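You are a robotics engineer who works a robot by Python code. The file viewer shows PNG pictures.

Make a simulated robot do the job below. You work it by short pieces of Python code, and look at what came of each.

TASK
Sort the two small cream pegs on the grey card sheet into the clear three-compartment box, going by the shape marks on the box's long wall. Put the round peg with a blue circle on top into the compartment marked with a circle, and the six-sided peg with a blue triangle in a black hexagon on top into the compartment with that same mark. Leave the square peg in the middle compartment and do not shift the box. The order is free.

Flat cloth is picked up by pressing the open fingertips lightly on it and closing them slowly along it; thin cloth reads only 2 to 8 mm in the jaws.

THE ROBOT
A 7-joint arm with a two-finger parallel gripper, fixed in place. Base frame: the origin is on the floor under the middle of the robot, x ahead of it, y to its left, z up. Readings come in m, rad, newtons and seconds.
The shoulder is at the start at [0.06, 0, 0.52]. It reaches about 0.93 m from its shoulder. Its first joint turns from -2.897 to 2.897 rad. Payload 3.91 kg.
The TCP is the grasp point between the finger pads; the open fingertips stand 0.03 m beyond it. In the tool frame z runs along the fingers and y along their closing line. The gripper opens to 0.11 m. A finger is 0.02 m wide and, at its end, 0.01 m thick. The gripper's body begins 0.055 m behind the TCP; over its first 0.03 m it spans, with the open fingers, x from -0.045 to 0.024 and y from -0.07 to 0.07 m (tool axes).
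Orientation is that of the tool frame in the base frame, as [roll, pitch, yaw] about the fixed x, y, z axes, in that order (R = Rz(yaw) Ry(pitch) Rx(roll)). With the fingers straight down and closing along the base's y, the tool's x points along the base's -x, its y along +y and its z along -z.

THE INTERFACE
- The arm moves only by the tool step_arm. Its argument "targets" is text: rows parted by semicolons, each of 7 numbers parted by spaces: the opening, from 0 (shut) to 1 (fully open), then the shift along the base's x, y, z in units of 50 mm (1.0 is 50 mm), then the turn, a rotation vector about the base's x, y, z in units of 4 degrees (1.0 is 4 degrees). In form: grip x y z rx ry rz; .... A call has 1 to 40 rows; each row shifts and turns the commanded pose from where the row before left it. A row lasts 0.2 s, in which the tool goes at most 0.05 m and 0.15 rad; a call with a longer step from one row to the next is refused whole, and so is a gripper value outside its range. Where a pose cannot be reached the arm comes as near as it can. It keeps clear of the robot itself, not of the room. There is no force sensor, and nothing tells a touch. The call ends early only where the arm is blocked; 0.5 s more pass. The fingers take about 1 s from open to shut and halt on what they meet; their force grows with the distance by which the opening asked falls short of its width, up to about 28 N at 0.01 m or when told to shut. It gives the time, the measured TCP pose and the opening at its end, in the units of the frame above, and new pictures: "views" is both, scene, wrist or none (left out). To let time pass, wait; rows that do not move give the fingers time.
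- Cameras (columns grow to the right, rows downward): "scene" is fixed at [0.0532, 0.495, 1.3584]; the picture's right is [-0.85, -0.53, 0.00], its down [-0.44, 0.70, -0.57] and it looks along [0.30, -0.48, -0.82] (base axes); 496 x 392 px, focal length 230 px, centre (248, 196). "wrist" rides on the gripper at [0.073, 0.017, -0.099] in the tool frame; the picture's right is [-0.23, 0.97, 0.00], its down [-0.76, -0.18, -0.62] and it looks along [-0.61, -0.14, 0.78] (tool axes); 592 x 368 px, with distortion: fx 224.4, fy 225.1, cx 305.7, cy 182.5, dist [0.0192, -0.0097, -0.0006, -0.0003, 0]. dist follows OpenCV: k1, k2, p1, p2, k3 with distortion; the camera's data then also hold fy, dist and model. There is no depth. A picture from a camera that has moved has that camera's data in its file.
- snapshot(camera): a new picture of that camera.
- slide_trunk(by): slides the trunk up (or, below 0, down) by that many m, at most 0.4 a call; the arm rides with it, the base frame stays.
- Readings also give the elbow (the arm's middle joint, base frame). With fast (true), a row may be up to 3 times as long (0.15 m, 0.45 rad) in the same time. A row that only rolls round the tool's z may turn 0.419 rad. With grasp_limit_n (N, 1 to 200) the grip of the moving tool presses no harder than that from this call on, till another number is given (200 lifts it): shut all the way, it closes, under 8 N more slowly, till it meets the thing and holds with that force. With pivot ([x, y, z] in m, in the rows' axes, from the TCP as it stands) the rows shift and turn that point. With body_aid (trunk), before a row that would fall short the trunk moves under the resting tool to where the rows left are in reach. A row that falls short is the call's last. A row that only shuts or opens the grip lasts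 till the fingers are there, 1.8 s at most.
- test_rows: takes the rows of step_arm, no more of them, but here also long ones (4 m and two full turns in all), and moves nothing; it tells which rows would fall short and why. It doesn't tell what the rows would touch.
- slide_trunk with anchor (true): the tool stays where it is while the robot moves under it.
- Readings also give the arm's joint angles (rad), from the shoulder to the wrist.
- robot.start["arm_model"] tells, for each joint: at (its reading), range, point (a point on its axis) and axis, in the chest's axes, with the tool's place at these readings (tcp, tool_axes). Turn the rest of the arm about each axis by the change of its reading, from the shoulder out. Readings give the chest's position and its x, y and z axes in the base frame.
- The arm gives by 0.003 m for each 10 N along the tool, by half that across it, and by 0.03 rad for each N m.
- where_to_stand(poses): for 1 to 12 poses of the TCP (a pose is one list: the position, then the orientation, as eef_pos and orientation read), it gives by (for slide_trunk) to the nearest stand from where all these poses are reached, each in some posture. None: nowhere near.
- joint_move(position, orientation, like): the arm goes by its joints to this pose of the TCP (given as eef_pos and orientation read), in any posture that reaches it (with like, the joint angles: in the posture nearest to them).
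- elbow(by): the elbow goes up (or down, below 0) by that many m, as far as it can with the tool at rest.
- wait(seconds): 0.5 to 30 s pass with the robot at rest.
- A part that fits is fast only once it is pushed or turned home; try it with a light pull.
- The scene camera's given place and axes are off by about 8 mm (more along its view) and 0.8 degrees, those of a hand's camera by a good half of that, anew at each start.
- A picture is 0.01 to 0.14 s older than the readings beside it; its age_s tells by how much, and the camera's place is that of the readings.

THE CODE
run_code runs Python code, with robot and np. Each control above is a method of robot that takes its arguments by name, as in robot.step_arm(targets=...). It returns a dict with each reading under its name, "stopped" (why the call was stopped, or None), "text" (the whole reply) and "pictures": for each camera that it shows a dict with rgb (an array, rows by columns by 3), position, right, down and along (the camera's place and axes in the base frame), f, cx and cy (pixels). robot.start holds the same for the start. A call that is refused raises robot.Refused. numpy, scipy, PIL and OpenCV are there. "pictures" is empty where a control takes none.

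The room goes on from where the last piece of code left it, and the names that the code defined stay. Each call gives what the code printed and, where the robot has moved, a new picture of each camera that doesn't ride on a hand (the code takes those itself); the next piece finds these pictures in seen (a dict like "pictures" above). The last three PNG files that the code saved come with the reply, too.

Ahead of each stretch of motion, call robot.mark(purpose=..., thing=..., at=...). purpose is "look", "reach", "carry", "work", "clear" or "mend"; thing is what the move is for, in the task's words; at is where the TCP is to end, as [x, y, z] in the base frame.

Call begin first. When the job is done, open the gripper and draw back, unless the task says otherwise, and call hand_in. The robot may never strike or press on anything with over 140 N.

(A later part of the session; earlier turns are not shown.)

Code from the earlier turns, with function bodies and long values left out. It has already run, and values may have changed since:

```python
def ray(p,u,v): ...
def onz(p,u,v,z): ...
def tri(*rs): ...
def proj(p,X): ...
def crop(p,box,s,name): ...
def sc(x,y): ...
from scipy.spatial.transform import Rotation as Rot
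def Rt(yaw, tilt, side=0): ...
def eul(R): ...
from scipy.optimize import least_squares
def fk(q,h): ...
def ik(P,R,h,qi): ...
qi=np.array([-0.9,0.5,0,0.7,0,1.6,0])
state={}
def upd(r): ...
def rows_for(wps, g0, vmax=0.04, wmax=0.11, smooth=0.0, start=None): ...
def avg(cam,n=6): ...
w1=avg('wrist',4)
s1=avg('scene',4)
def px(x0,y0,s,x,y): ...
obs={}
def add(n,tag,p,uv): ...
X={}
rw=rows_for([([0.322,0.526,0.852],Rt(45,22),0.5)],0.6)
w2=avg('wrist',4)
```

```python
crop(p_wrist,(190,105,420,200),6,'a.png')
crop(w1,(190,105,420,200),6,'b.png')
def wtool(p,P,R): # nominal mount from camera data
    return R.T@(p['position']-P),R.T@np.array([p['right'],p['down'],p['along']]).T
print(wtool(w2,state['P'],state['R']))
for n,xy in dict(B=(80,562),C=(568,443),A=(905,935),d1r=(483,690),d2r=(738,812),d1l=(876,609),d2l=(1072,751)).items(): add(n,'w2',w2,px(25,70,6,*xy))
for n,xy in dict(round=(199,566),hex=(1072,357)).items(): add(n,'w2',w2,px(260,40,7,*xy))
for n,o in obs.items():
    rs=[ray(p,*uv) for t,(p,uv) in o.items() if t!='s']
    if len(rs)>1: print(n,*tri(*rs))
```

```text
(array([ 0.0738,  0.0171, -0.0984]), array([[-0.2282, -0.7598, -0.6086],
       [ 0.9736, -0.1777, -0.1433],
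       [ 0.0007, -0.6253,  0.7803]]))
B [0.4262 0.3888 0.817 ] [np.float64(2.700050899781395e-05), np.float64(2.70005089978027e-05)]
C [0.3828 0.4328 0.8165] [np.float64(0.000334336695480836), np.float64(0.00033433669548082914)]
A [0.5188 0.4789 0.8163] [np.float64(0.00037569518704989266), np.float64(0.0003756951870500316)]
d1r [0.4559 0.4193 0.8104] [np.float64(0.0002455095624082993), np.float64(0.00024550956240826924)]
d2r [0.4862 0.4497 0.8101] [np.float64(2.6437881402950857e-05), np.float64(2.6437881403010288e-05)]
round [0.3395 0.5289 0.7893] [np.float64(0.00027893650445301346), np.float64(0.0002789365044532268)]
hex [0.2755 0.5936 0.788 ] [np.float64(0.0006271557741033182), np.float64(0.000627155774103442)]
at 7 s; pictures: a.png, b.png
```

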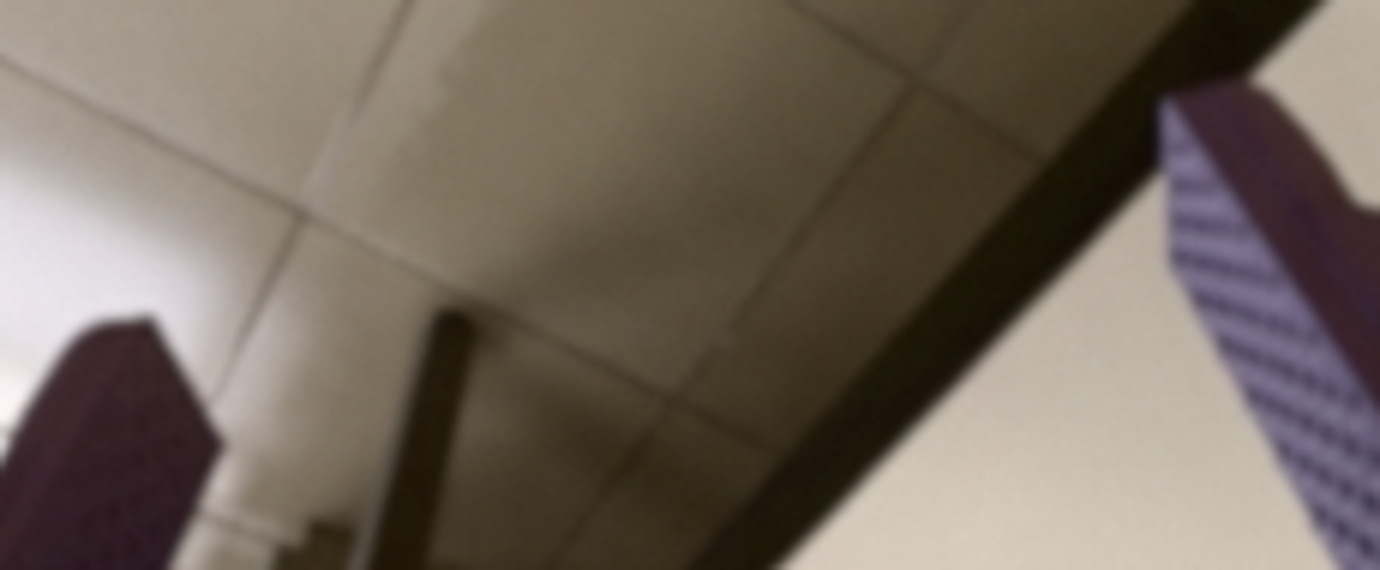

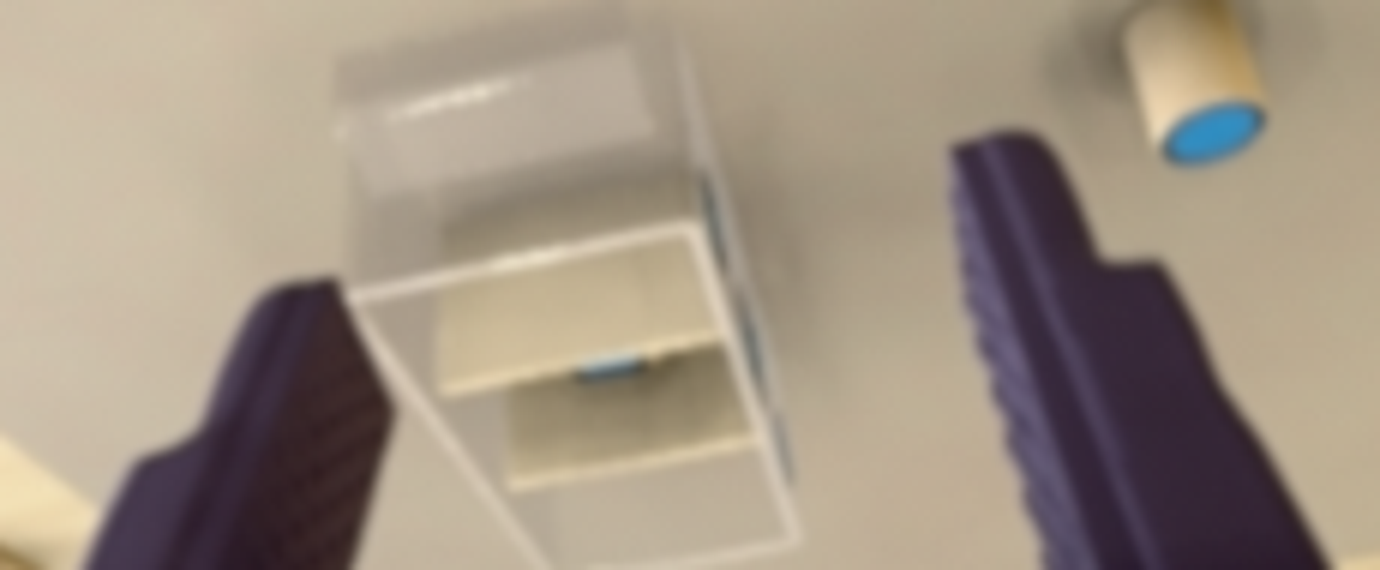

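```python
mP,mR=wtool(w2,state['P'],state['R'])
u_,_,vt=np.linalg.svd(mR);mR=u_@vt
fing=[([0.01,-0.055,0.03],px(190,105,6,152,315)),([-0.01,-0.055,0.03],px(190,105,6,225,443)),([0.01,0.055,0.03],px(190,105,6,1160,97)),([-0.01,0.055,0.03],px(190,105,6,1168,265)),
([0.01,-0.033,0.03],px(190,105,6,335,276)),([-0.01,-0.033,0.03],px(190,105,6,397,408)),([0.01,0.033,0.03],px(190,105,6,948,146)),
([0.01,-0.0275,0.03],px(200,120,6,321,174)),([-0.01,-0.0275,0.03],px(200,120,6,381,310)),([0.01,0.0275,0.03],px(200,120,6,836,67))]
def corr(p,d):
    M=np.array([p['right'],p['down'],p['along']]).T
    q=dict(p);q['position']=p['position']+M@d[:3]
    M2=M@Rot.from_rotvec(d[3:]).as_matrix();q['right'],q['down'],q['along']=M2.T;return q
wt=dict(w2);wt['position']=mP;wt['right'],wt['down'],wt['along']=mR.T
for Xf,uv in fing: print(np.round(proj(wt,Xf)-uv,1),end=' ')
add('sheet','s',p_scene,px(80,150,8,1010,295));add('sheet','w0',p_wrist,px(472,80,4,286,320))
add('board','s',p_scene,px(80,150,8,605,208));add('board','w0',p_wrist,px(472,80,4,220,716));add('board','w1',w1,(175/2-.5,307/2-.5))
add('d1l','s',s1,px(85,220,14,625,497));add('d2l','s',s1,px(85,220,14,372,547))
del obs['d1l']['s'],obs['d2l']['s'],obs['d1l'],obs['d2l']
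def bundle(verbose=True):
    names=[n for n in obs if len(obs[n])>1]
    x0=np.r_[np.zeros(12),0.01,0.03,0,np.concatenate([tri(*[ray(p,*uv) for p,uv in obs[n].values()])[0] for n in names])]
    def f(x):
        dw,ds=x[:6],x[6:12];res=[dw[:3]/0.004,dw[3:]/0.008,ds[:3]/np.array([.007,.007,.012]),ds[3:]/0.012,[(x[12]-0.01)/0.001,(x[13]-0.03)/0.001,x[14]/0.0007]]
        c=corr(wt,dw)
        for Xf,uv in fing: res.append((proj(c,[np.sign(Xf[0])*x[12],Xf[1]+np.sign(Xf[1])*x[14],x[13]])-uv)/0.5)
        for i,n in enumerate(names):
            for t,(p,uv) in obs[n].items():
                res.append((proj(corr(p,ds if t[0]=='s' else dw),x[15+3*i:18+3*i])-uv)/(0.5 if t[0]=='s' else 0.8))
        return np.concatenate(res)
    s=least_squares(f,x0,x_scale=0.01)
    C=np.linalg.inv(s.jac.T@s.jac);sd=np.sqrt(np.diag(C))
    if verbose:
        print('\ncost',s.cost,len(s.fun),'dw',s.x[:6],'ds',s.x[6:12],s.x[12:15])
        for i,n in enumerate(names): print(n,s.x[15+3*i:18+3*i],sd[15+3*i:18+3*i])
    return s.x[:6],s.x[6:12],{n:s.x[15+3*i:18+3*i] for i,n in enumerate(names)},s
dw,ds,X,s=bundle()
print(s.fun.round(1))
```

```text
[ 7.1 -3.3] [ 7.7 -1.2] [ 9.8 -3.4] [ 8.2 -2.4] [ 7.9 -3.4] [ 8.1 -1. ] [ 7.7 -3.5] [ 8.2 -3. ] [ 8.2 -1.1] [ 7.4 -3.4] 
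cost 10.680653026151388 91 dw [ 0.0048 -0.001  -0.0023  0.002   0.0033 -0.0022] ds [ 0.0043 -0.0088  0.0121  0.0038 -0.0012 -0.0087] [0.0095 0.0302 0.0007]
B [0.4213 0.3923 0.8176] [0.0014 0.0008 0.0014]
C [0.3775 0.4361 0.8171] [0.0013 0.0007 0.0014]
D [0.4674 0.5258 0.816 ] [0.0023 0.0014 0.0024]
A [0.5125 0.4826 0.817 ] [0.0023 0.001  0.0018]
d1r [0.451  0.4228 0.8108] [0.0017 0.0009 0.0015]
d2r [0.4809 0.4534 0.8106] [0.002  0.0009 0.0017]
round [0.3336 0.5313 0.7905] [0.0014 0.0011 0.0019]
hex [0.2695 0.5949 0.7895] [0.0011 0.0019 0.0021]
sheet [0.4081 0.1778 0.7702] [0.0017 0.0018 0.0023]
board [0.5841 0.2306 0.76  ] [0.0018 0.0014 0.0019]
[ 1.2 -0.3 -0.6  0.2  0.4 -0.3  0.6 -1.3  1.   0.3 -0.1 -0.7 -0.5  0.2
  1.1 -0.2 -0.9  0.2  0.1  1.5  0.9 -0.4 -1.3 -0.  -0.6  0.1  0.7 -0.5
  0.   0.3  0.2  0.   0.6 -0.9  0.1  0.1  0.3 -0.2 -0.1 -0.1 -0.3  0.3
 -0.2  0.2 -1.   0.2  0.1  0.  -0.  -0.  -0.1  0.5  0.4  0.  -0.6  0.1
 -0.5 -0.1 -0.1 -0.2  0.3 -0.1  0.   0.1  0.2  0.1 -0.3  0.1 -0.2  0.1
  0.   0.   0.3 -0.2  0.1  0.4 -0.4  0.4  0.4 -0.4  0.4 -0.1 -0.1 -0.
 -0.1 -0.4  1.1 -0.1 -0.2 -0.5  0.5]
at 7 s; pictures: none, as the robot has not moved
```

```python
W2=corr(w2,dw);W1=corr(w1,dw);WT=corr(wt,dw)
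def zat(p,uv,xy): # height where the ray passes nearest the vertical at xy
    o,d=ray(p,*uv);t=((np.array(xy)-o[:2])@d[:2])/(d[:2]@d[:2]);return o+t*d
zt=0.79
H=[onz(W2,*px(260,40,7,*xy),0.7895) for xy in [(981,352),(1099,275),(1186,293),(1158,383),(1048,443),(969,430)]]
c=np.mean(H,axis=0);print('hex c',c)
for h in H: d=h-c;print(round(np.linalg.norm(d),4),round(np.degrees(np.arctan2(d[1],d[0])),1),round(np.degrees(np.arctan2(d[1],d[0]))%60,1))
for xy,h in [((903,160),H[0]),((1012,85),H[1])]: print('hex bottom',zat(W2,px(260,40,7,*xy),c[:2]+(h-c)[:2]*1.1))
a=onz(W2,*px(260,40,7,100,560),0.7905);b=onz(W2,*px(260,40,7,296,555),0.7905);print('round dia',np.linalg.norm(a-b),(a+b)/2)
dr=X['round'][:2]-W2['position'][:2];dr/=np.linalg.norm(dr)
print('round bottom',zat(W2,px(260,40,7,182,305),X['round'][:2]-dr*0.0105))
print('div1 bottom',zat(W2,px(25,70,6,938,360),onz(W2,*px(25,70,6,876,609),0.8108)[:2]),onz(W2,*px(25,70,6,876,609),0.8108))
print('div2 bottom',zat(W2,px(25,70,6,1105,528),onz(W2,*px(25,70,6,1072,751),0.8106)[:2]),onz(W2,*px(25,70,6,1072,751),0.8106))
print('C bottom',zat(W2,px(25,70,6,700,140),X['C'][:2]),zat(W2,px(25,70,6,692,115),X['C'][:2]))
def onx(p,uv,x):
    o,d=ray(p,*uv);return o+d*(x-o[0])/d[0]
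for xy in [(836,67),(905,52),(940,70),(978,182),(1035,183),(1085,310),(1110,350),(1195,535),(1235,550)]:
    print(xy,onx(WT,px(200,120,6,*xy),0.0095)-[0,0.0275,0])
e1=np.array([1,1,0])/2**.5;e2=np.array([-1,1,0])/2**.5
for n in X: print(n,round(X[n]@e1,4),round(X[n]@e2,4),round(X[n][2],4))
```

```text
hex c [0.2698 0.5958 0.7895]
0.0103 -69.5 50.5
0.0102 -137.8 42.2
0.011 166.2 46.2
0.0105 107.3 47.3
0.0098 41.7 41.7
0.0107 -14.2 45.8
hex bottom [0.2726 0.5855 0.7594]
hex bottom [0.2612 0.5883 0.7604]
round dia 0.020974260454704 [0.3325 0.5307 0.7905]
round bottom [0.3247 0.5258 0.7613]
div1 bottom [0.4078 0.4652 0.7669] [0.4078 0.4655 0.8108]
div2 bottom [0.4389 0.4954 0.7666] [0.4388 0.496  0.8106]
C bottom [0.3775 0.4363 0.7701] [0.3771 0.4347 0.7669]
(836, 67) [0.0095 0.001  0.0302]
(905, 52) [0.0095 0.0082 0.0303]
(940, 70) [0.0095 0.0108 0.0249]
(978, 182) [0.0095 0.0103 0.0032]
(1035, 183) [0.0095 0.0148 0.0013]
(1085, 310) [ 0.0095  0.0143 -0.0171]
(1110, 350) [ 0.0095  0.0148 -0.0222]
(1195, 535) [ 0.0095  0.0149 -0.0408]
(1235, 550) [ 0.0095  0.0167 -0.0425]
B 0.5753 -0.0205 0.8176
C 0.5753 0.0415 0.8171
D 0.7023 0.0413 0.816
A 0.7037 -0.0211 0.817
d1r 0.6178 -0.02 0.8108
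d2r 0.6606 -0.0195 0.8106
round 0.6116 0.1397 0.7905
hex 0.6113 0.2301 0.7895
sheet 0.4143 -0.1628 0.7702
board 0.576 -0.25 0.76
at 7 s; pictures: none, as the robot has not moved
```

```python
r=robot.snapshot(camera='wrist');print(r['text']);print(r.keys())
p=r['pictures']['wrist'];print(p['position'],w2['position'])
print(wtool(p_wrist,np.array(robot.start['eef_pos']),Rot.from_euler('xyz',robot.start['orientation']).as_matrix()))
def E(a,b,z): return a*e1+b*e2+np.array([0,0,z])
for t in (15,18,20,22,25):
    R=Rt(45,t);zt_=R[:,2]
    print(t)
    for n,tip in dict(rgrasp=E(.6146,.1397,.776),rhi=E(.6146,.1397,.842),hgrasp=E(.6143,.2301,.776),hhi=E(.6143,.22,.81),farhi=E(.685,.0103,.842),far=E(.688,.0103,.783),nearhi=E(.602,.0103,.842)).items():
        q,e,er=ik(tip-0.03*zt_,R,0.631,qi);print('   ',n,q.round(2),round(e,4),round(er,3))
S=corr(s1,ds)
print('square top',tri(ray(S,*px(85,220,14,552,402)),ray(W2,*px(25,70,6,832,632))))
```

```text
taken
dict_keys(['stopped', 'text', 'taken', 'pictures'])
[0.2332 0.4644 0.9166] [0.2332 0.4644 0.9166]
(array([ 0.073 ,  0.0177, -0.0993]), array([[-0.2285, -0.7623, -0.6056],
       [ 0.9736, -0.1782, -0.1429],
       [ 0.0011, -0.6222,  0.7828]]))
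15
    rgrasp [-1.13  0.46  0.    1.07 -0.09  1.37  0.35] 0.0 0.0
    rhi [-1.13  0.53  0.    0.75 -0.09  1.61  0.33] 0.0 0.0
    hgrasp [-1.28  0.6   0.    0.84 -0.12  1.47  0.49] 0.0 0.0
    hhi [-1.26  0.63  0.    0.69 -0.12  1.59  0.46] 0.0 0.0
    farhi [-0.86  0.83  0.11  0.21 -0.12  1.83  0.09] 0.0032 0.015
    far [-0.88  0.64 -0.    0.74 -0.02  1.5   0.09] 0.0 0.0
    nearhi [-0.89  0.37 -0.    1.02 -0.03  1.5   0.11] 0.0 0.0
18
    rgrasp [-1.14  0.42  0.    1.14 -0.11  1.29  0.37] 0.0 0.0
    rhi [-1.14  0.48  0.    0.86 -0.11  1.51  0.34] 0.0 0.0
    hgrasp [-1.29  0.55  0.    0.93 -0.15  1.39  0.51] 0.0 0.0
    hhi [-1.27  0.57  0.    0.8  -0.14  1.5   0.48] 0.0 0.0
    farhi [-0.88  0.71 -0.    0.45 -0.03  1.67  0.09] 0.0 0.0
    far [-0.88  0.59 -0.    0.85 -0.03  1.39  0.09] 0.0 0.0
    nearhi [-0.89  0.32 -0.    1.09 -0.03  1.41  0.11] 0.0 0.0
20
    rgrasp [-1.14  0.4   0.    1.19 -0.13  1.23  0.38] 0.0 0.0
    rhi [-1.14  0.44  0.    0.92 -0.12  1.45  0.35] 0.0 0.0
    hgrasp [-1.29  0.52  0.    0.98 -0.17  1.33  0.52] 0.0 0.0
    hhi [-1.28  0.54  0.    0.86 -0.16  1.44  0.49] 0.0 0.0
    farhi [-0.88  0.64 -0.    0.59 -0.03  1.57  0.09] 0.0 0.0
    far [-0.88  0.55 -0.    0.92 -0.03  1.33  0.1 ] 0.0 0.0
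    nearhi [-0.9   0.3  -0.    1.14 -0.04  1.36  0.11] 0.0 0.0
22
    rgrasp [-1.15  0.37  0.    1.23 -0.14  1.18  0.39] 0.0 0.0
    rhi [-1.15  0.41  0.    0.97 -0.13  1.4   0.36] 0.0 0.0
    hgrasp [-1.3   0.5   0.    1.03 -0.19  1.28  0.54] 0.0 0.0
    hhi [-1.28  0.51  0.    0.92 -0.18  1.38  0.5 ] 0.0 0.0
    farhi [-0.88  0.58 -0.    0.69 -0.04  1.48  0.09] 0.0 0.0
    far [-0.88  0.52 -0.    0.98 -0.04  1.26  0.1 ] 0.0 0.0
    nearhi [-0.9   0.27 -0.    1.19 -0.04  1.31  0.12] 0.0 0.0
25
    rgrasp [-1.15  0.34  0.    1.29 -0.17  1.11  0.41] 0.0 0.0
    rhi [-1.15  0.37  0.    1.05 -0.16  1.31  0.38] 0.0 0.0
    hgrasp [-1.31  0.46  0.    1.11 -0.23  1.2   0.57] 0.0 0.0
    hhi [-1.29  0.46  0.    1.   -0.22  1.29  0.53] 0.0 0.0
    farhi [-0.88  0.52 -0.    0.82 -0.04  1.37  0.1 ] 0.0 0.0
    far [-0.88  0.48 -0.    1.06 -0.04  1.17  0.11] 0.0 0.0
    nearhi [-0.9   0.23 -0.    1.25 -0.05  1.22  0.12] 0.0 0.0
square top (array([0.4441, 0.46  , 0.7949]), [np.float64(0.00033278373956315764), np.float64(0.0003327837395632242)])
at 7 s; pictures: none, as the robot has not moved
```

```python
mP,mR=wtool(p_wrist,np.array(robot.start['eef_pos']),Rot.from_euler('xyz',robot.start['orientation']).as_matrix())
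u_,_,vt=np.linalg.svd(mR);mR=u_@vt
wt['position']=mP;wt['right'],wt['down'],wt['along']=mR.T
dw,ds,X,s=bundle()
for n in X: print(n,round(X[n]@e1,4),round(X[n]@e2,4),round(X[n][2],4))
def pose_from(p):
    M=np.array([p['right'],p['down'],p['along']]).T;u_,_,vt=np.linalg.svd(M);R=(u_@vt)@mR.T
    return p['position']-R@mP,R
def sync():
    p=robot.snapshot(camera='wrist')['pictures']['wrist']
    state['P'],state['R']=pose_from(p);P=state['P']
    tip=P+0.03*state['R'][:,2]
    print('now',P,np.degrees(eul(state['R'])),'tip e',round(tip@e1,4),round(tip@e2,4),round(tip[2],4));return p
sync();
```

```text
cost 10.499800690490249 91 dw [ 0.0041 -0.0015 -0.002   0.0018  0.0034 -0.0021] ds [ 0.0044 -0.0091  0.013   0.0033 -0.0013 -0.0083] [0.0095 0.0302 0.0008]
B [0.4216 0.3918 0.817 ] [0.0014 0.0008 0.0014]
C [0.3778 0.4356 0.8165] [0.0013 0.0007 0.0014]
D [0.4676 0.5253 0.8155] [0.0023 0.0014 0.0024]
A [0.5128 0.4821 0.8165] [0.0023 0.001  0.0018]
d1r [0.4513 0.4223 0.8102] [0.0017 0.0009 0.0015]
d2r [0.4812 0.4529 0.81  ] [0.002  0.0009 0.0017]
round [0.334  0.5308 0.7899] [0.0014 0.0011 0.0019]
hex [0.2699 0.5945 0.7889] [0.0011 0.0019 0.0021]
sheet [0.408  0.1775 0.7695] [0.0017 0.0018 0.0023]
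board [0.5841 0.2302 0.7595] [0.0018 0.0014 0.0019]
B 0.5752 -0.0211 0.817
C 0.5751 0.0409 0.8165
D 0.7021 0.0407 0.8155
A 0.7035 -0.0217 0.8165
d1r 0.6177 -0.0205 0.8102
d2r 0.6605 -0.02 0.81
round 0.6115 0.1391 0.7899
hex 0.6112 0.2296 0.7889
sheet 0.414 -0.163 0.7695
board 0.5758 -0.2503 0.7595
now [0.3198 0.5258 0.8516] [-179.9289   21.8258 -135.0357] tip e 0.6091 0.1456 0.8237
at 7 s; pictures: none, as the robot has not moved
```

```python
RG=Rt(45,20)
def T(a,b,z,R=None):
    R=RG if R is None else R
    return E(a,b,z)-0.03*R[:,2]
goal=T(0.6145,0.1391,0.776)
robot.mark(purpose='reach',thing='round peg',at=goal.round(4).tolist())
rw=rows_for([(T(0.6125,0.1391,0.80),RG,0.4),(goal,RG,0.4)],0.5,vmax=0.016,smooth=0.008)
print(rw)
r=upd(robot.step_arm(targets=rw))
sync()
w3=avg('wrist',3);W3=corr(w3,dw)
print(proj(W3,X['round']))
crop(w3,(220,90,400,250),6,'a.png')
```

```text
0.4000 0.0253 -0.0052 -0.0770 -0.0512 0.0551 0.0025; 0.4000 0.0542 -0.0111 -0.1650 -0.1098 0.1181 0.0054; 0.4000 0.0617 -0.0096 -0.2220 -0.1464 0.1575 0.0072; 0.4000 0.0256 0.0078 -0.2289 -0.0036 0.0038 0.0002; 0.4000 0.0102 0.0102 -0.1734 0.0000 0.0000 0.0000; 0.4000 0.0048 0.0048 -0.0809 0.0000 0.0000 0.0000
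t 9.2 pos [0.3302, 0.5275, 0.8047] ori [3.138, 0.355, -2.363] grip 0.0441 stopped None q [-0.689, 0.45, 0.712, 1.196, -0.478, 1.29, 0.588] trunk [-0.185, 0.005]
now [0.3291 0.527  0.8037] [ 179.7214   20.2776 -135.2074] tip e 0.6158 0.14 0.7755
[296.7036 166.6489]
at 9 s; pictures: scene, a.png
```

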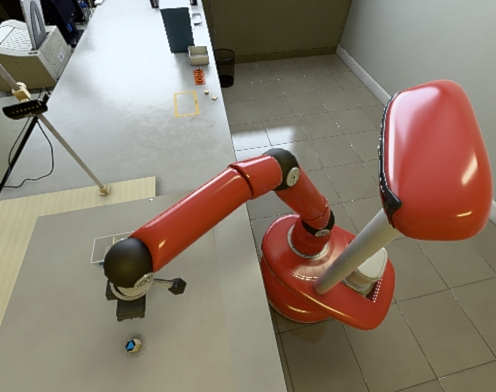

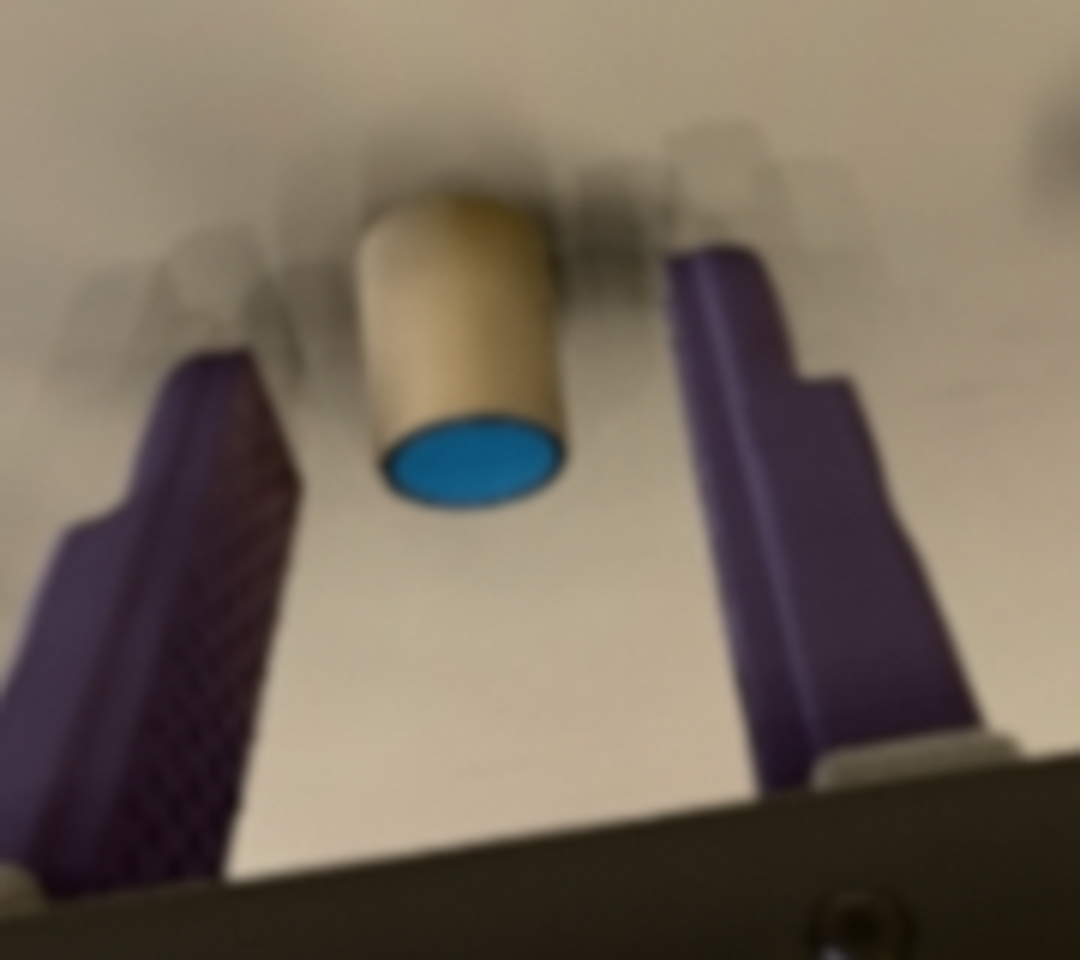

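```python
add('round','w3',w3,px(220,90,6,473,462))
r=upd(robot.step_arm(targets='0 0 0 0 0 0 0',grasp_limit_n=14))
sync()
w4=avg('wrist',3);W4=corr(w4,dw)
crop(w4,(220,90,400,250),6,'a.png')
crop(w4,(0,0,592,368),2,'b.png')
```

```text
t 10.8 pos [0.3283, 0.5281, 0.8045] ori [3.138, 0.347, -2.36] grip 0.0199 stopped None q [-0.695, 0.457, 0.712, 1.183, -0.48, 1.302, 0.586] trunk [-0.185, 0.005]
now [0.3288 0.5277 0.8044] [ 179.764    19.9469 -135.1581] tip e 0.6159 0.1407 0.7762
at 11 s; pictures: scene, a.png, b.png
```

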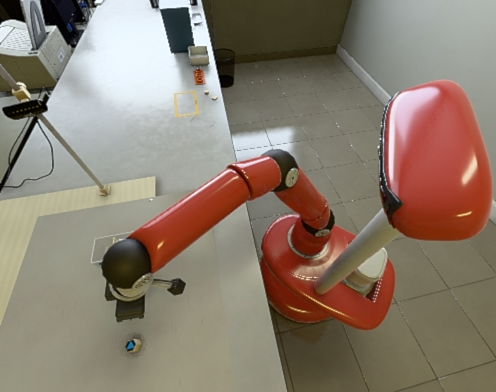

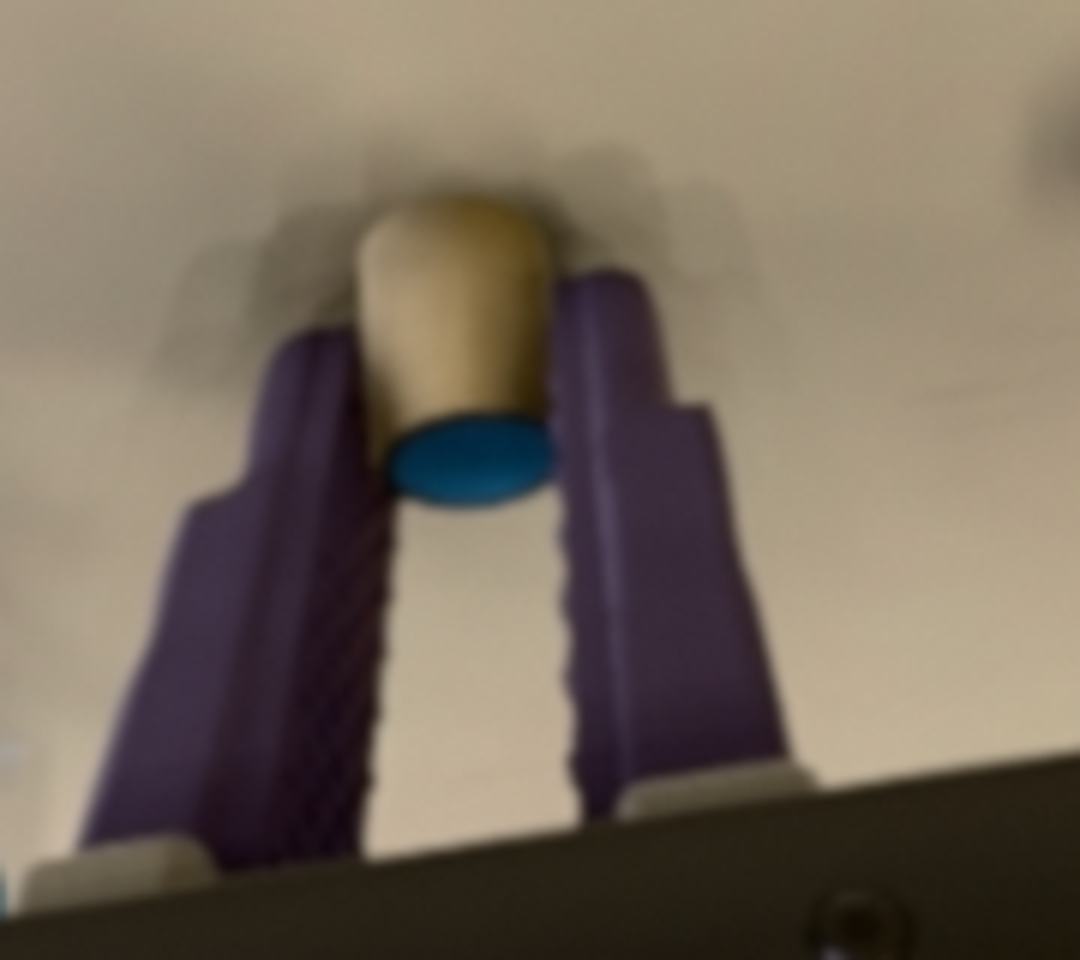

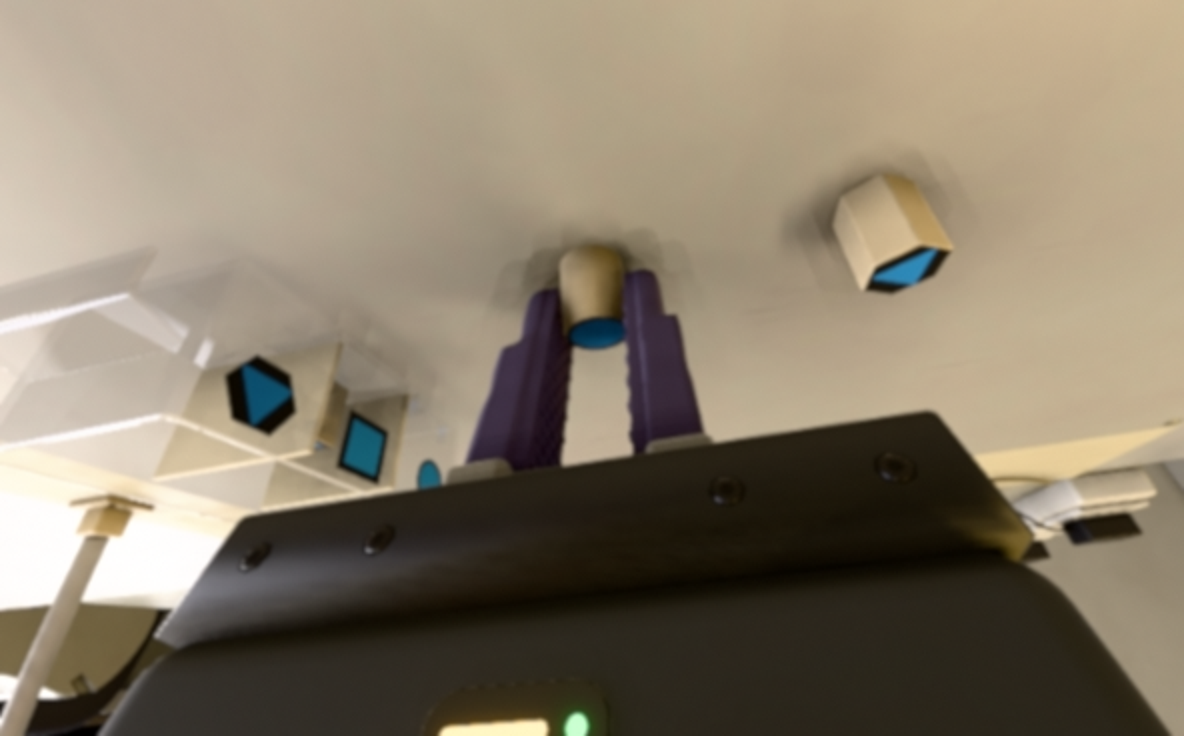

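```python
goal=T(0.685,0.0098,0.845)
rw=rows_for([(T(0.616,0.136,0.825),RG,0),(T(0.64,0.09,0.849),RG,0),(goal,RG,0)],0,vmax=0.028,smooth=0.015)
t=robot.test_rows(targets=rw)['text'];print(t)
if 'every row is in reach' in t:
    robot.mark(purpose='carry',thing='round peg',at=T(0.688,0.0098,0.783).round(4).tolist())
    r=upd(robot.step_arm(targets=rw))
    sync()
    w5=avg('wrist',4);W5=corr(w5,dw)
    crop(w5,(210,60,400,250),6,'a.png')
    crop(w5,(0,0,592,368),2,'b.png')
    for n in X: print(n,(proj(W5,X[n])+.5-[210,60])*6)
```

```text
every row is in reach
t 13.1 pos [0.4702, 0.4845, 0.8731] ori [-3.138, 0.351, -2.357] grip 0.0199 stopped None q [-0.67, 0.675, 0.648, 0.572, -0.508, 1.625, 0.227] trunk [-0.185, 0.005]
now [0.4703 0.4839 0.8736] [-179.7872   20.2828 -134.8438] tip e 0.6851 0.0095 0.8455
B [-472.6931 -912.0141]
C [  584.8556 -1322.0554]
D [782.6963 412.544 ]
A [331.4393 519.0357]
d1r [ -20.2535 -184.1528]
d2r [207.3115 227.0133]
round [1933.9427 -954.997 ]
hex [2342.9241 -604.5277]
sheet [-55842737.3785 -45306276.594 ]
board [-1842.4959  -133.042 ]
at 13 s; pictures: scene, a.png, b.png
```

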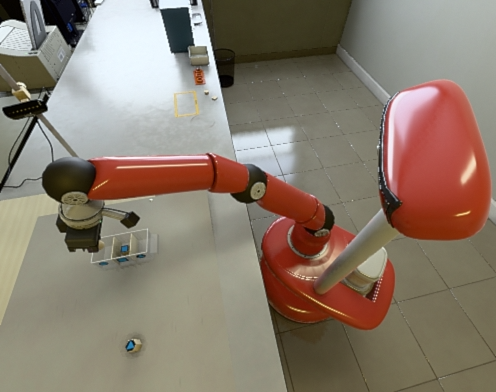

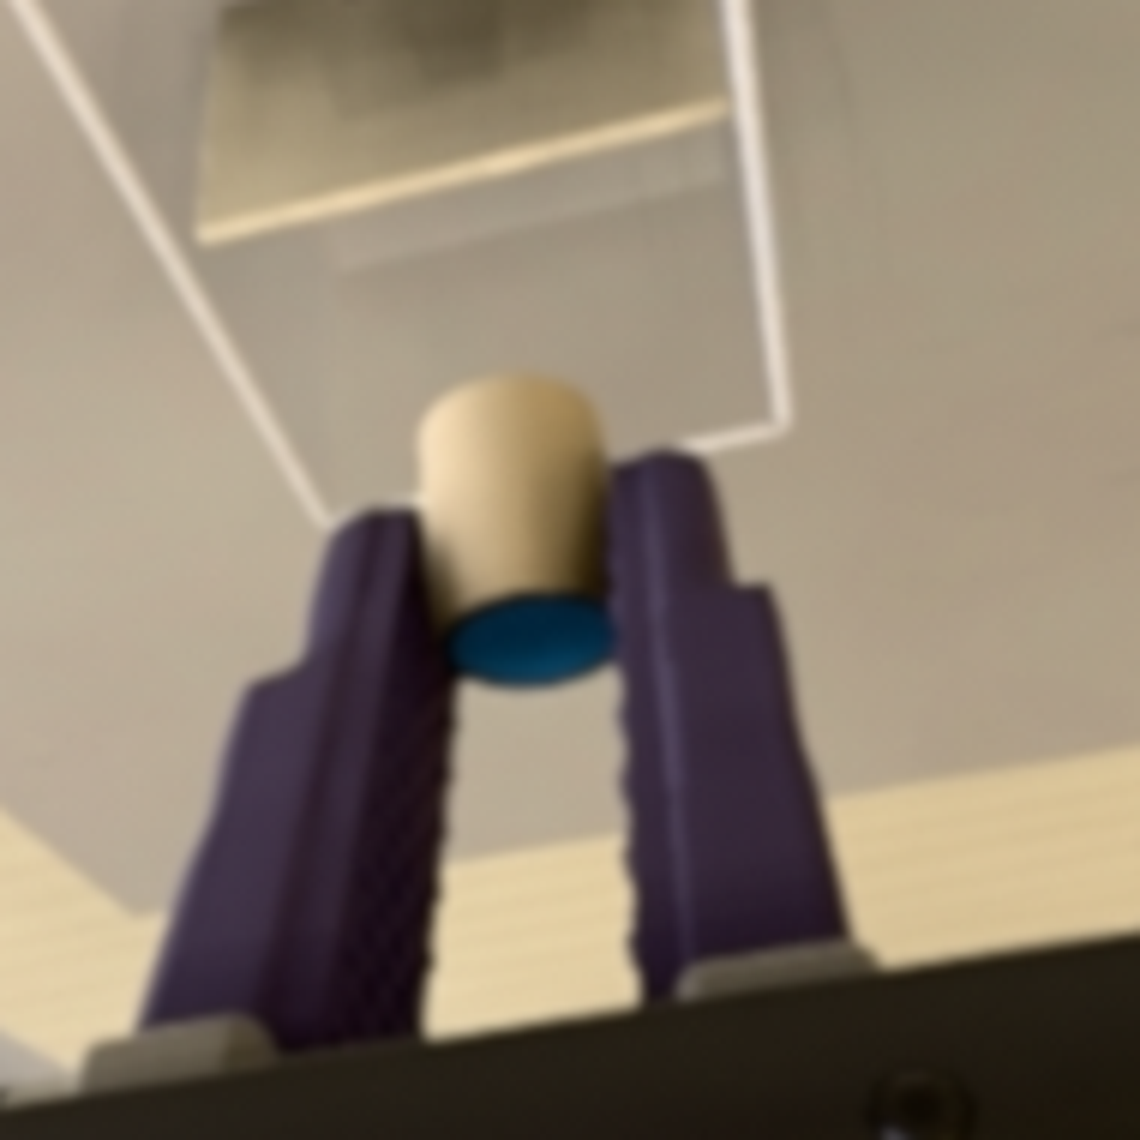

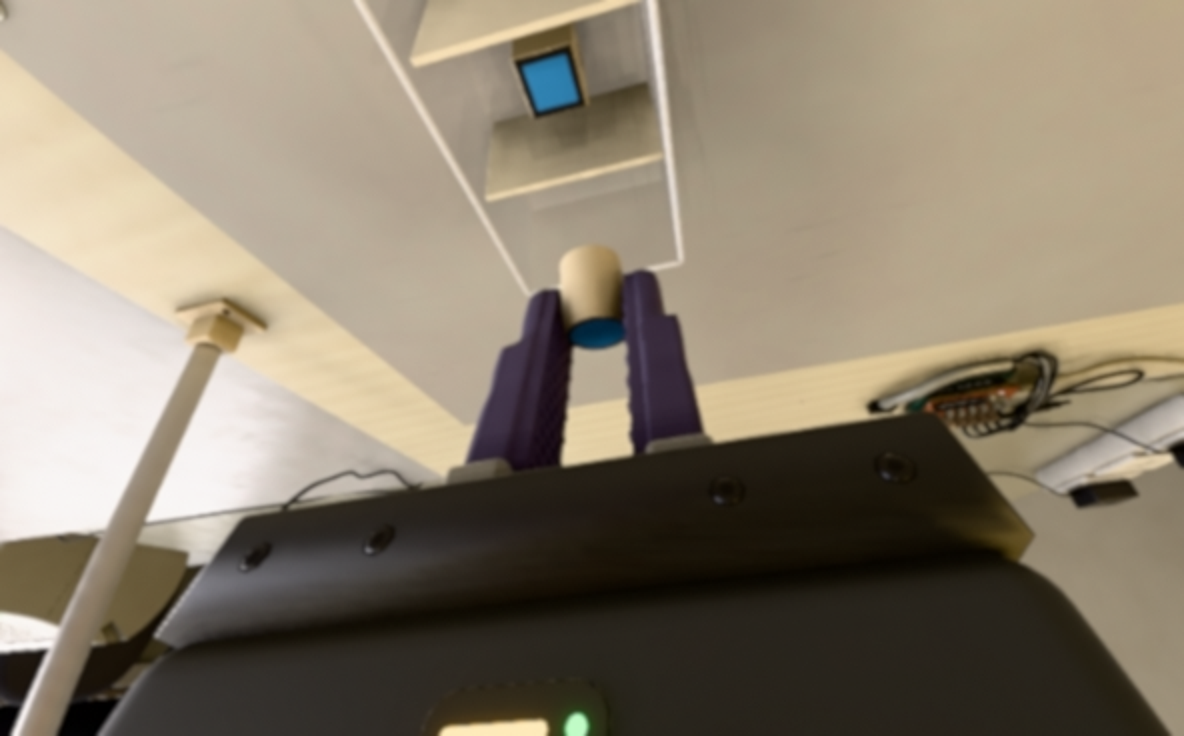

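```python
add('D','w5',w5,px(210,60,6,783,427));add('d2r','w5',w5,px(210,60,6,201,238));add('d1r','w5',w5,px(0,0,2,413,63))
add('d2l','w5',w5,px(210,60,6,727,107));add('d2l','w2',w2,px(25,70,6,1072,751))
add('d2lb','w5',w5,px(0,0,2,648,83));add('d2lb','w2',w2,px(25,70,6,1105,528))
add('sq','w5',w5,px(0,0,2,550,82));add('sq','s',s1,px(85,220,14,552,402))
add('C','w4',w4,px(0,0,2,165,417));add('hex','w4',w4,px(0,0,2,908,270))
dw,ds,X,s=bundle()
for n in X: print(n,round(X[n]@e1,4),round(X[n]@e2,4),round(X[n][2],4))
W5=corr(w5,dw)
def ee(P): return np.array([P@e1,P@e2,P[2]])
for xy in [(20,0),(170,270),(328,520),(735,5),(760,230),(783,427),(685,445)]: print(xy,ee(onz(W5,*px(210,60,6,*xy),X['D'][2])))
def one1(p,uv,a):
    o,d=ray(p,*uv);return o+d*(a-o@e1)/(d@e1)
print('floor',ee(one1(W5,px(210,60,6,345,272),X['D']@e1-0.001)),ee(one1(W5,px(210,60,6,720,180),X['D']@e1-0.001)))
print('div bottom',ee(one1(W5,px(0,0,2,495,124),X['d2r']@e1-0.001)),ee(one1(W5,px(0,0,2,648,83),X['d2r']@e1-0.001)))
crop(w5,(195,0,355,120),8,'a.png')
```

```text
cost 17.498209095069143 115 dw [ 0.0037 -0.0021 -0.0018 -0.0015  0.0059 -0.0015] ds [ 0.0061 -0.0093  0.0132  0.0028 -0.0047 -0.0079] [0.0095 0.0303 0.0007]
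B [0.4221 0.3922 0.8166] [0.0013 0.0007 0.0014]
C [0.3781 0.4362 0.8164] [0.0011 0.0006 0.0012]
D [0.4687 0.5261 0.8162] [0.0015 0.0013 0.0019]
A [0.5134 0.4827 0.8164] [0.0022 0.0009 0.0017]
d1r [0.4527 0.4227 0.8096] [0.001  0.0006 0.0014]
d2r [0.4832 0.4533 0.8093] [0.0013 0.0007 0.0016]
round [0.3342 0.5316 0.7894] [0.0013 0.001  0.0016]
hex [0.2695 0.5944 0.79  ] [0.0009 0.0015 0.0016]
sheet [0.4084 0.178  0.7693] [0.0016 0.0016 0.0022]
board [0.5848 0.2311 0.7597] [0.0018 0.001  0.0018]
d2l [0.4406 0.4957 0.809 ] [0.001  0.0008 0.0015]
d2lb [0.44   0.4956 0.7657] [0.0011 0.0008 0.0018]
sq [0.4476 0.4593 0.7898] [0.0022 0.0011 0.0045]
B 0.5758 -0.0211 0.8166
C 0.5758 0.0411 0.8164
D 0.7035 0.0406 0.8162
A 0.7044 -0.0217 0.8164
d1r 0.619 -0.0212 0.8096
d2r 0.6622 -0.0212 0.8093
round 0.6122 0.1396 0.7894
hex 0.6108 0.2297 0.79
sheet 0.4147 -0.1629 0.7693
board 0.5769 -0.2501 0.7597
d2l 0.6621 0.039 0.809
d2lb 0.6616 0.0394 0.7657
sq 0.6413 0.0083 0.7898
(20, 0) [ 0.6299 -0.0231  0.8162]
(170, 270) [ 0.6604 -0.0237  0.8162]
(328, 520) [ 0.7039 -0.0222  0.8162]
(735, 5) [0.6467 0.0404 0.8162]
(760, 230) [0.6726 0.0404 0.8162]
(783, 427) [0.7041 0.0405 0.8162]
(685, 445) [0.7037 0.0276 0.8162]
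floor [ 0.7025 -0.0198  0.7682] [0.7025 0.0389 0.7672]
div bottom [ 0.6612 -0.0207  0.767 ] [0.6612 0.0394 0.7666]
at 13 s; pictures: a.png
```

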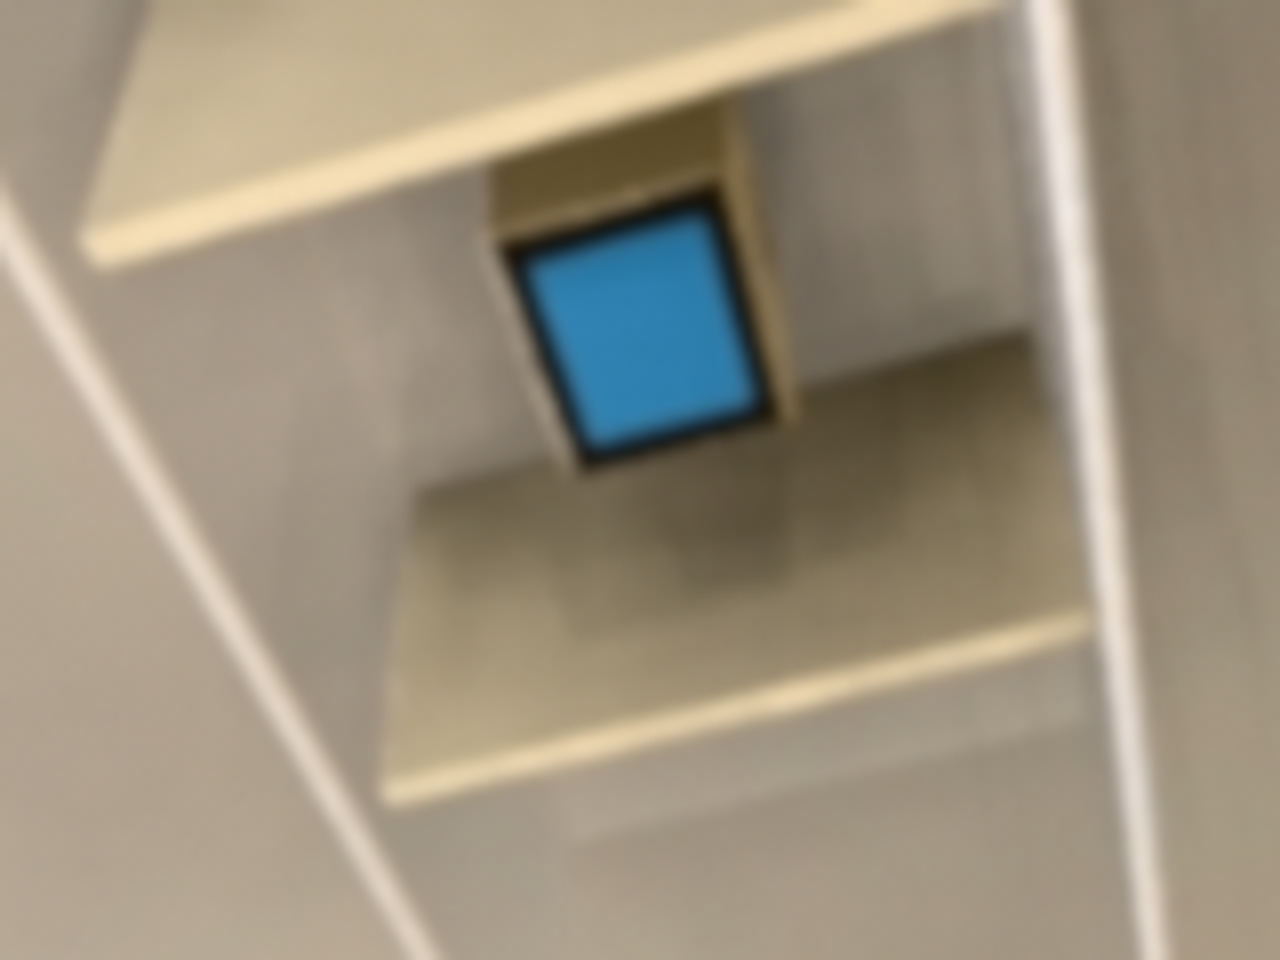

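```python
print('sq corner',ee(tri(ray(W5,*px(195,0,8,583,472)),ray(corr(w2,dw),*px(25,70,6,820,663)))[0]),tri(ray(W5,*px(195,0,8,583,472)),ray(corr(w2,dw),*px(25,70,6,820,663)))[1])
goal=T(0.6883,0.009,0.7835)
robot.mark(purpose='carry',thing='round peg',at=goal.round(4).tolist())
rw=rows_for([(T(0.687,0.009,0.82),RG,0),(goal,RG,0)],0,vmax=0.012,smooth=0.005)
r=upd(robot.step_arm(targets=rw))
sync()
w6=avg('wrist',4);W6=corr(w6,dw)
crop(w6,(200,90,400,250),6,'a.png')
crop(w6,(0,0,592,368),2,'b.png')
for n in ['A','D','d2r','d2l','d1r']: print(n,(proj(W6,X[n])+.5-[200,90])*6)
```

```text
sq corner [0.6493 0.0005 0.7922] [np.float64(8.062737236515179e-05), np.float64(8.062737236504708e-05)]
t 15.0 pos [0.4736, 0.4846, 0.8103] ori [3.137, 0.35, -2.36] grip 0.0199 stopped None q [-0.517, 0.609, 0.735, 0.932, -0.503, 1.381, 0.311] trunk [-0.185, 0.005]
now [0.4729 0.483  0.8102] [ 179.7999   20.1519 -135.1786] tip e 0.6863 0.0073 0.782
A [400.3109 769.7189]
D [960.6568 670.0691]
d2r [235.2099 516.5548]
d2l [918.2647 377.7443]
d1r [-95.42   145.6018]
at 15 s; pictures: scene, a.png, b.png
```

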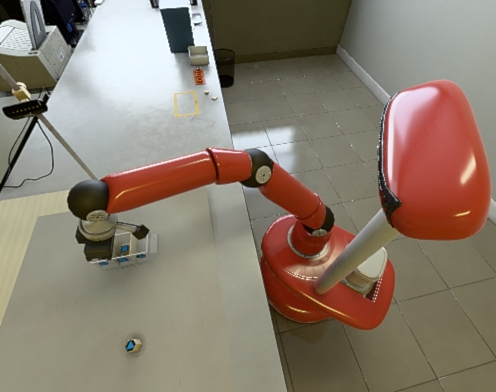

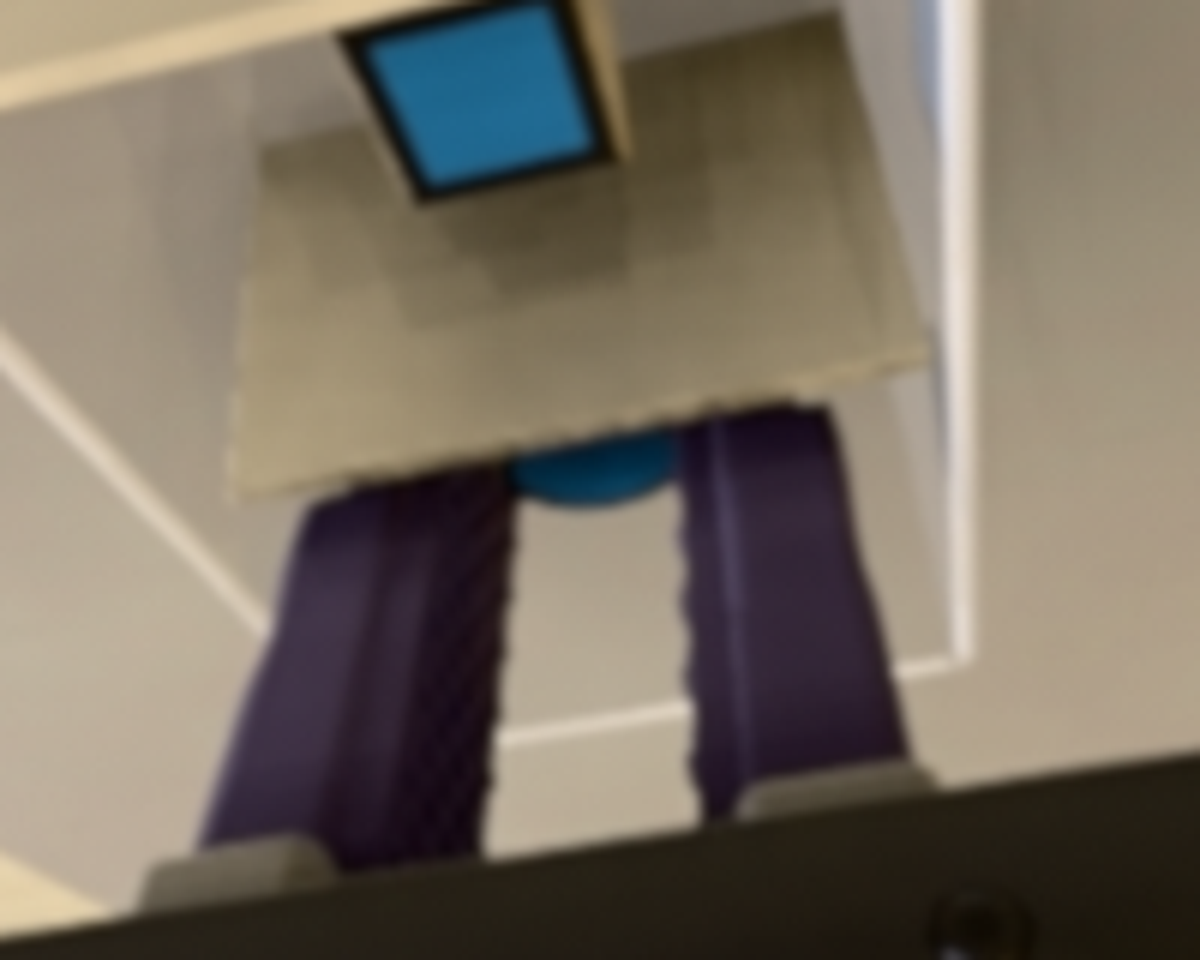

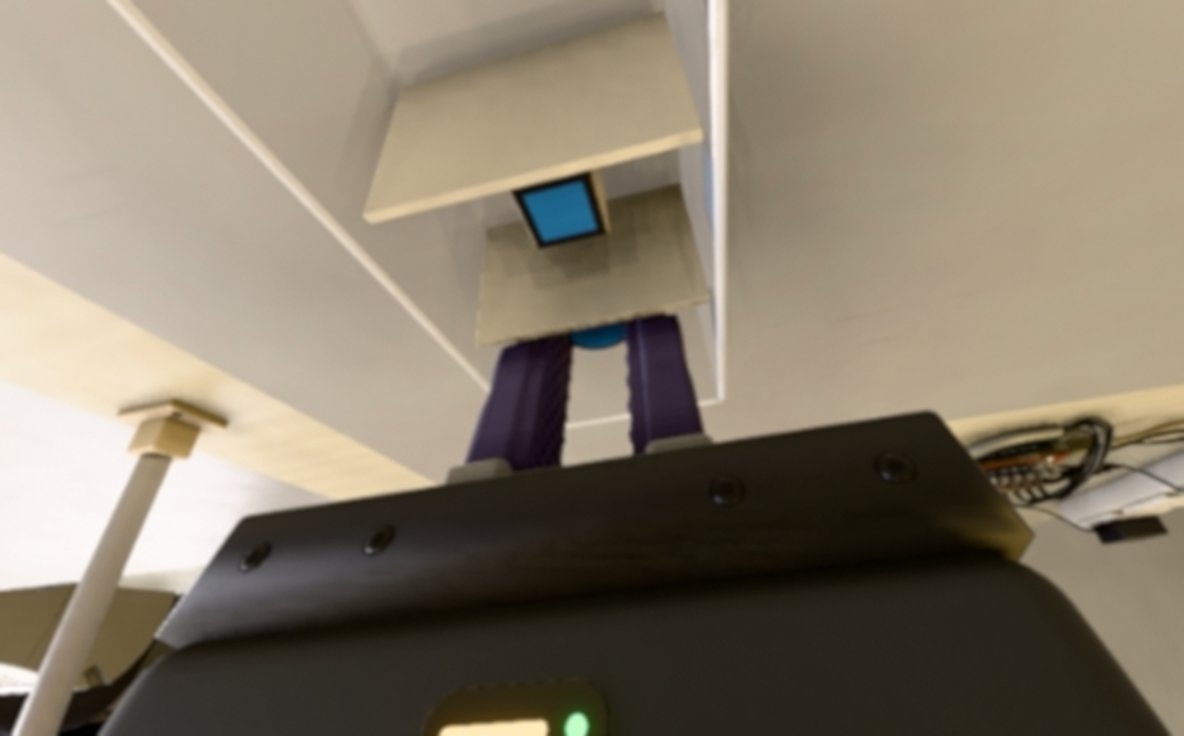

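```python
add('D','w6',w6,px(200,90,6,963,658));add('d2r','w6',w6,px(200,90,6,232,497));add('d2l','w6',w6,px(200,90,6,928,358));add('d1r','w6',w6,px(0,0,2,366,218))
add('d2lb','w6',w6,px(200,90,6,838,12))
add('d2rb','w6',w6,px(200,90,6,262,147));add('d2rb','w5',w5,px(195,0,8,415,493))
obs['d2lb']['w5']=(w5,px(195,0,8,1030,328))
add('d1lb','w6',w6,px(0,0,2,664,13));add('d1lb','w2',w2,px(25,70,6,938,360))
add('d1l','w6',w6,px(0,0,2,702,135));add('d1l','w2',w2,px(25,70,6,876,609))
add('sqc','w6',w6,px(200,90,6,420,207));add('sqc','w5',w5,px(195,0,8,583,472));add('sqc','w2',w2,px(25,70,6,820,663))
dw,ds,X,s=bundle(False);print(s.cost,len(s.fun),dw)
for n in X: print(n,ee(X[n]))
W2=corr(w2,dw);W3=corr(w3,dw)
print('round bottom',zat(W2,px(260,40,7,182,305),X['round'][:2]-dr*0.0105))
d3=X['round'][:2]-W3['position'][:2];d3/=np.linalg.norm(d3)
print('round bottom',zat(W3,px(220,90,6,455,195),X['round'][:2]-d3*0.0105))
sync();
```

```text
28.498462467462453 143 [ 0.0036 -0.0008 -0.0013  0.008   0.0061  0.0006]
B [ 0.5757 -0.0211  0.8159]
C [0.5759 0.0413 0.8162]
D [0.7041 0.0408 0.8147]
A [ 0.7048 -0.022   0.8144]
d1r [ 0.6192 -0.022   0.8075]
d2r [ 0.6631 -0.0219  0.8069]
round [0.6116 0.1397 0.7896]
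hex [0.6105 0.2296 0.7903]
sheet [ 0.415  -0.163   0.7689]
board [ 0.5766 -0.2502  0.758 ]
d2l [0.6621 0.0396 0.808 ]
d2lb [0.6611 0.0397 0.7643]
sq [0.6414 0.0083 0.7889]
d2rb [ 0.6642 -0.0229  0.7592]
d1lb [0.6175 0.0401 0.7651]
d1l [0.6182 0.0399 0.8088]
sqc [0.6496 0.0004 0.7908]
round bottom [0.325  0.5255 0.7602]
round bottom [0.3245 0.5261 0.7622]
now [0.4729 0.483  0.8102] [ 179.7999   20.1519 -135.1786] tip e 0.6863 0.0073 0.782
at 15 s; pictures: none, as the robot has not moved
```

```python
def row(g,d): return '%.4f %.4f %.4f %.4f 0 0 0'%(g,*(np.array(d)/0.05))
rw='; '.join([row(0,E(0.002,0.0013,-0.0008)),row(0,E(0,0,-0.0022))])
r=upd(robot.step_arm(targets=rw))
sync()
w7=avg('wrist',4);W7=corr(w7,dw)
crop(w7,(200,90,400,250),6,'a.png')
for n in ['A','D','d2r','d2l','d1r']: print(n,(proj(W7,X[n])+.5-[200,90])*6)
```

```text
t 15.8 pos [0.4735, 0.4863, 0.81] ori [3.137, 0.35, -2.36] grip 0.0199 stopped None q [-0.52, 0.613, 0.733, 0.93, -0.503, 1.379, 0.312] trunk [-0.185, 0.005]
now [0.4743 0.487  0.8079] [ 179.7727   20.1193 -135.1023] tip e 0.6901 0.009 0.7797
A [371.1025 765.5791]
D [948.5613 665.4073]
d2r [191.8514 501.3335]
d2l [906.3107 358.7031]
d1r [-176.3315  100.8653]
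at 16 s; pictures: scene, a.png
```

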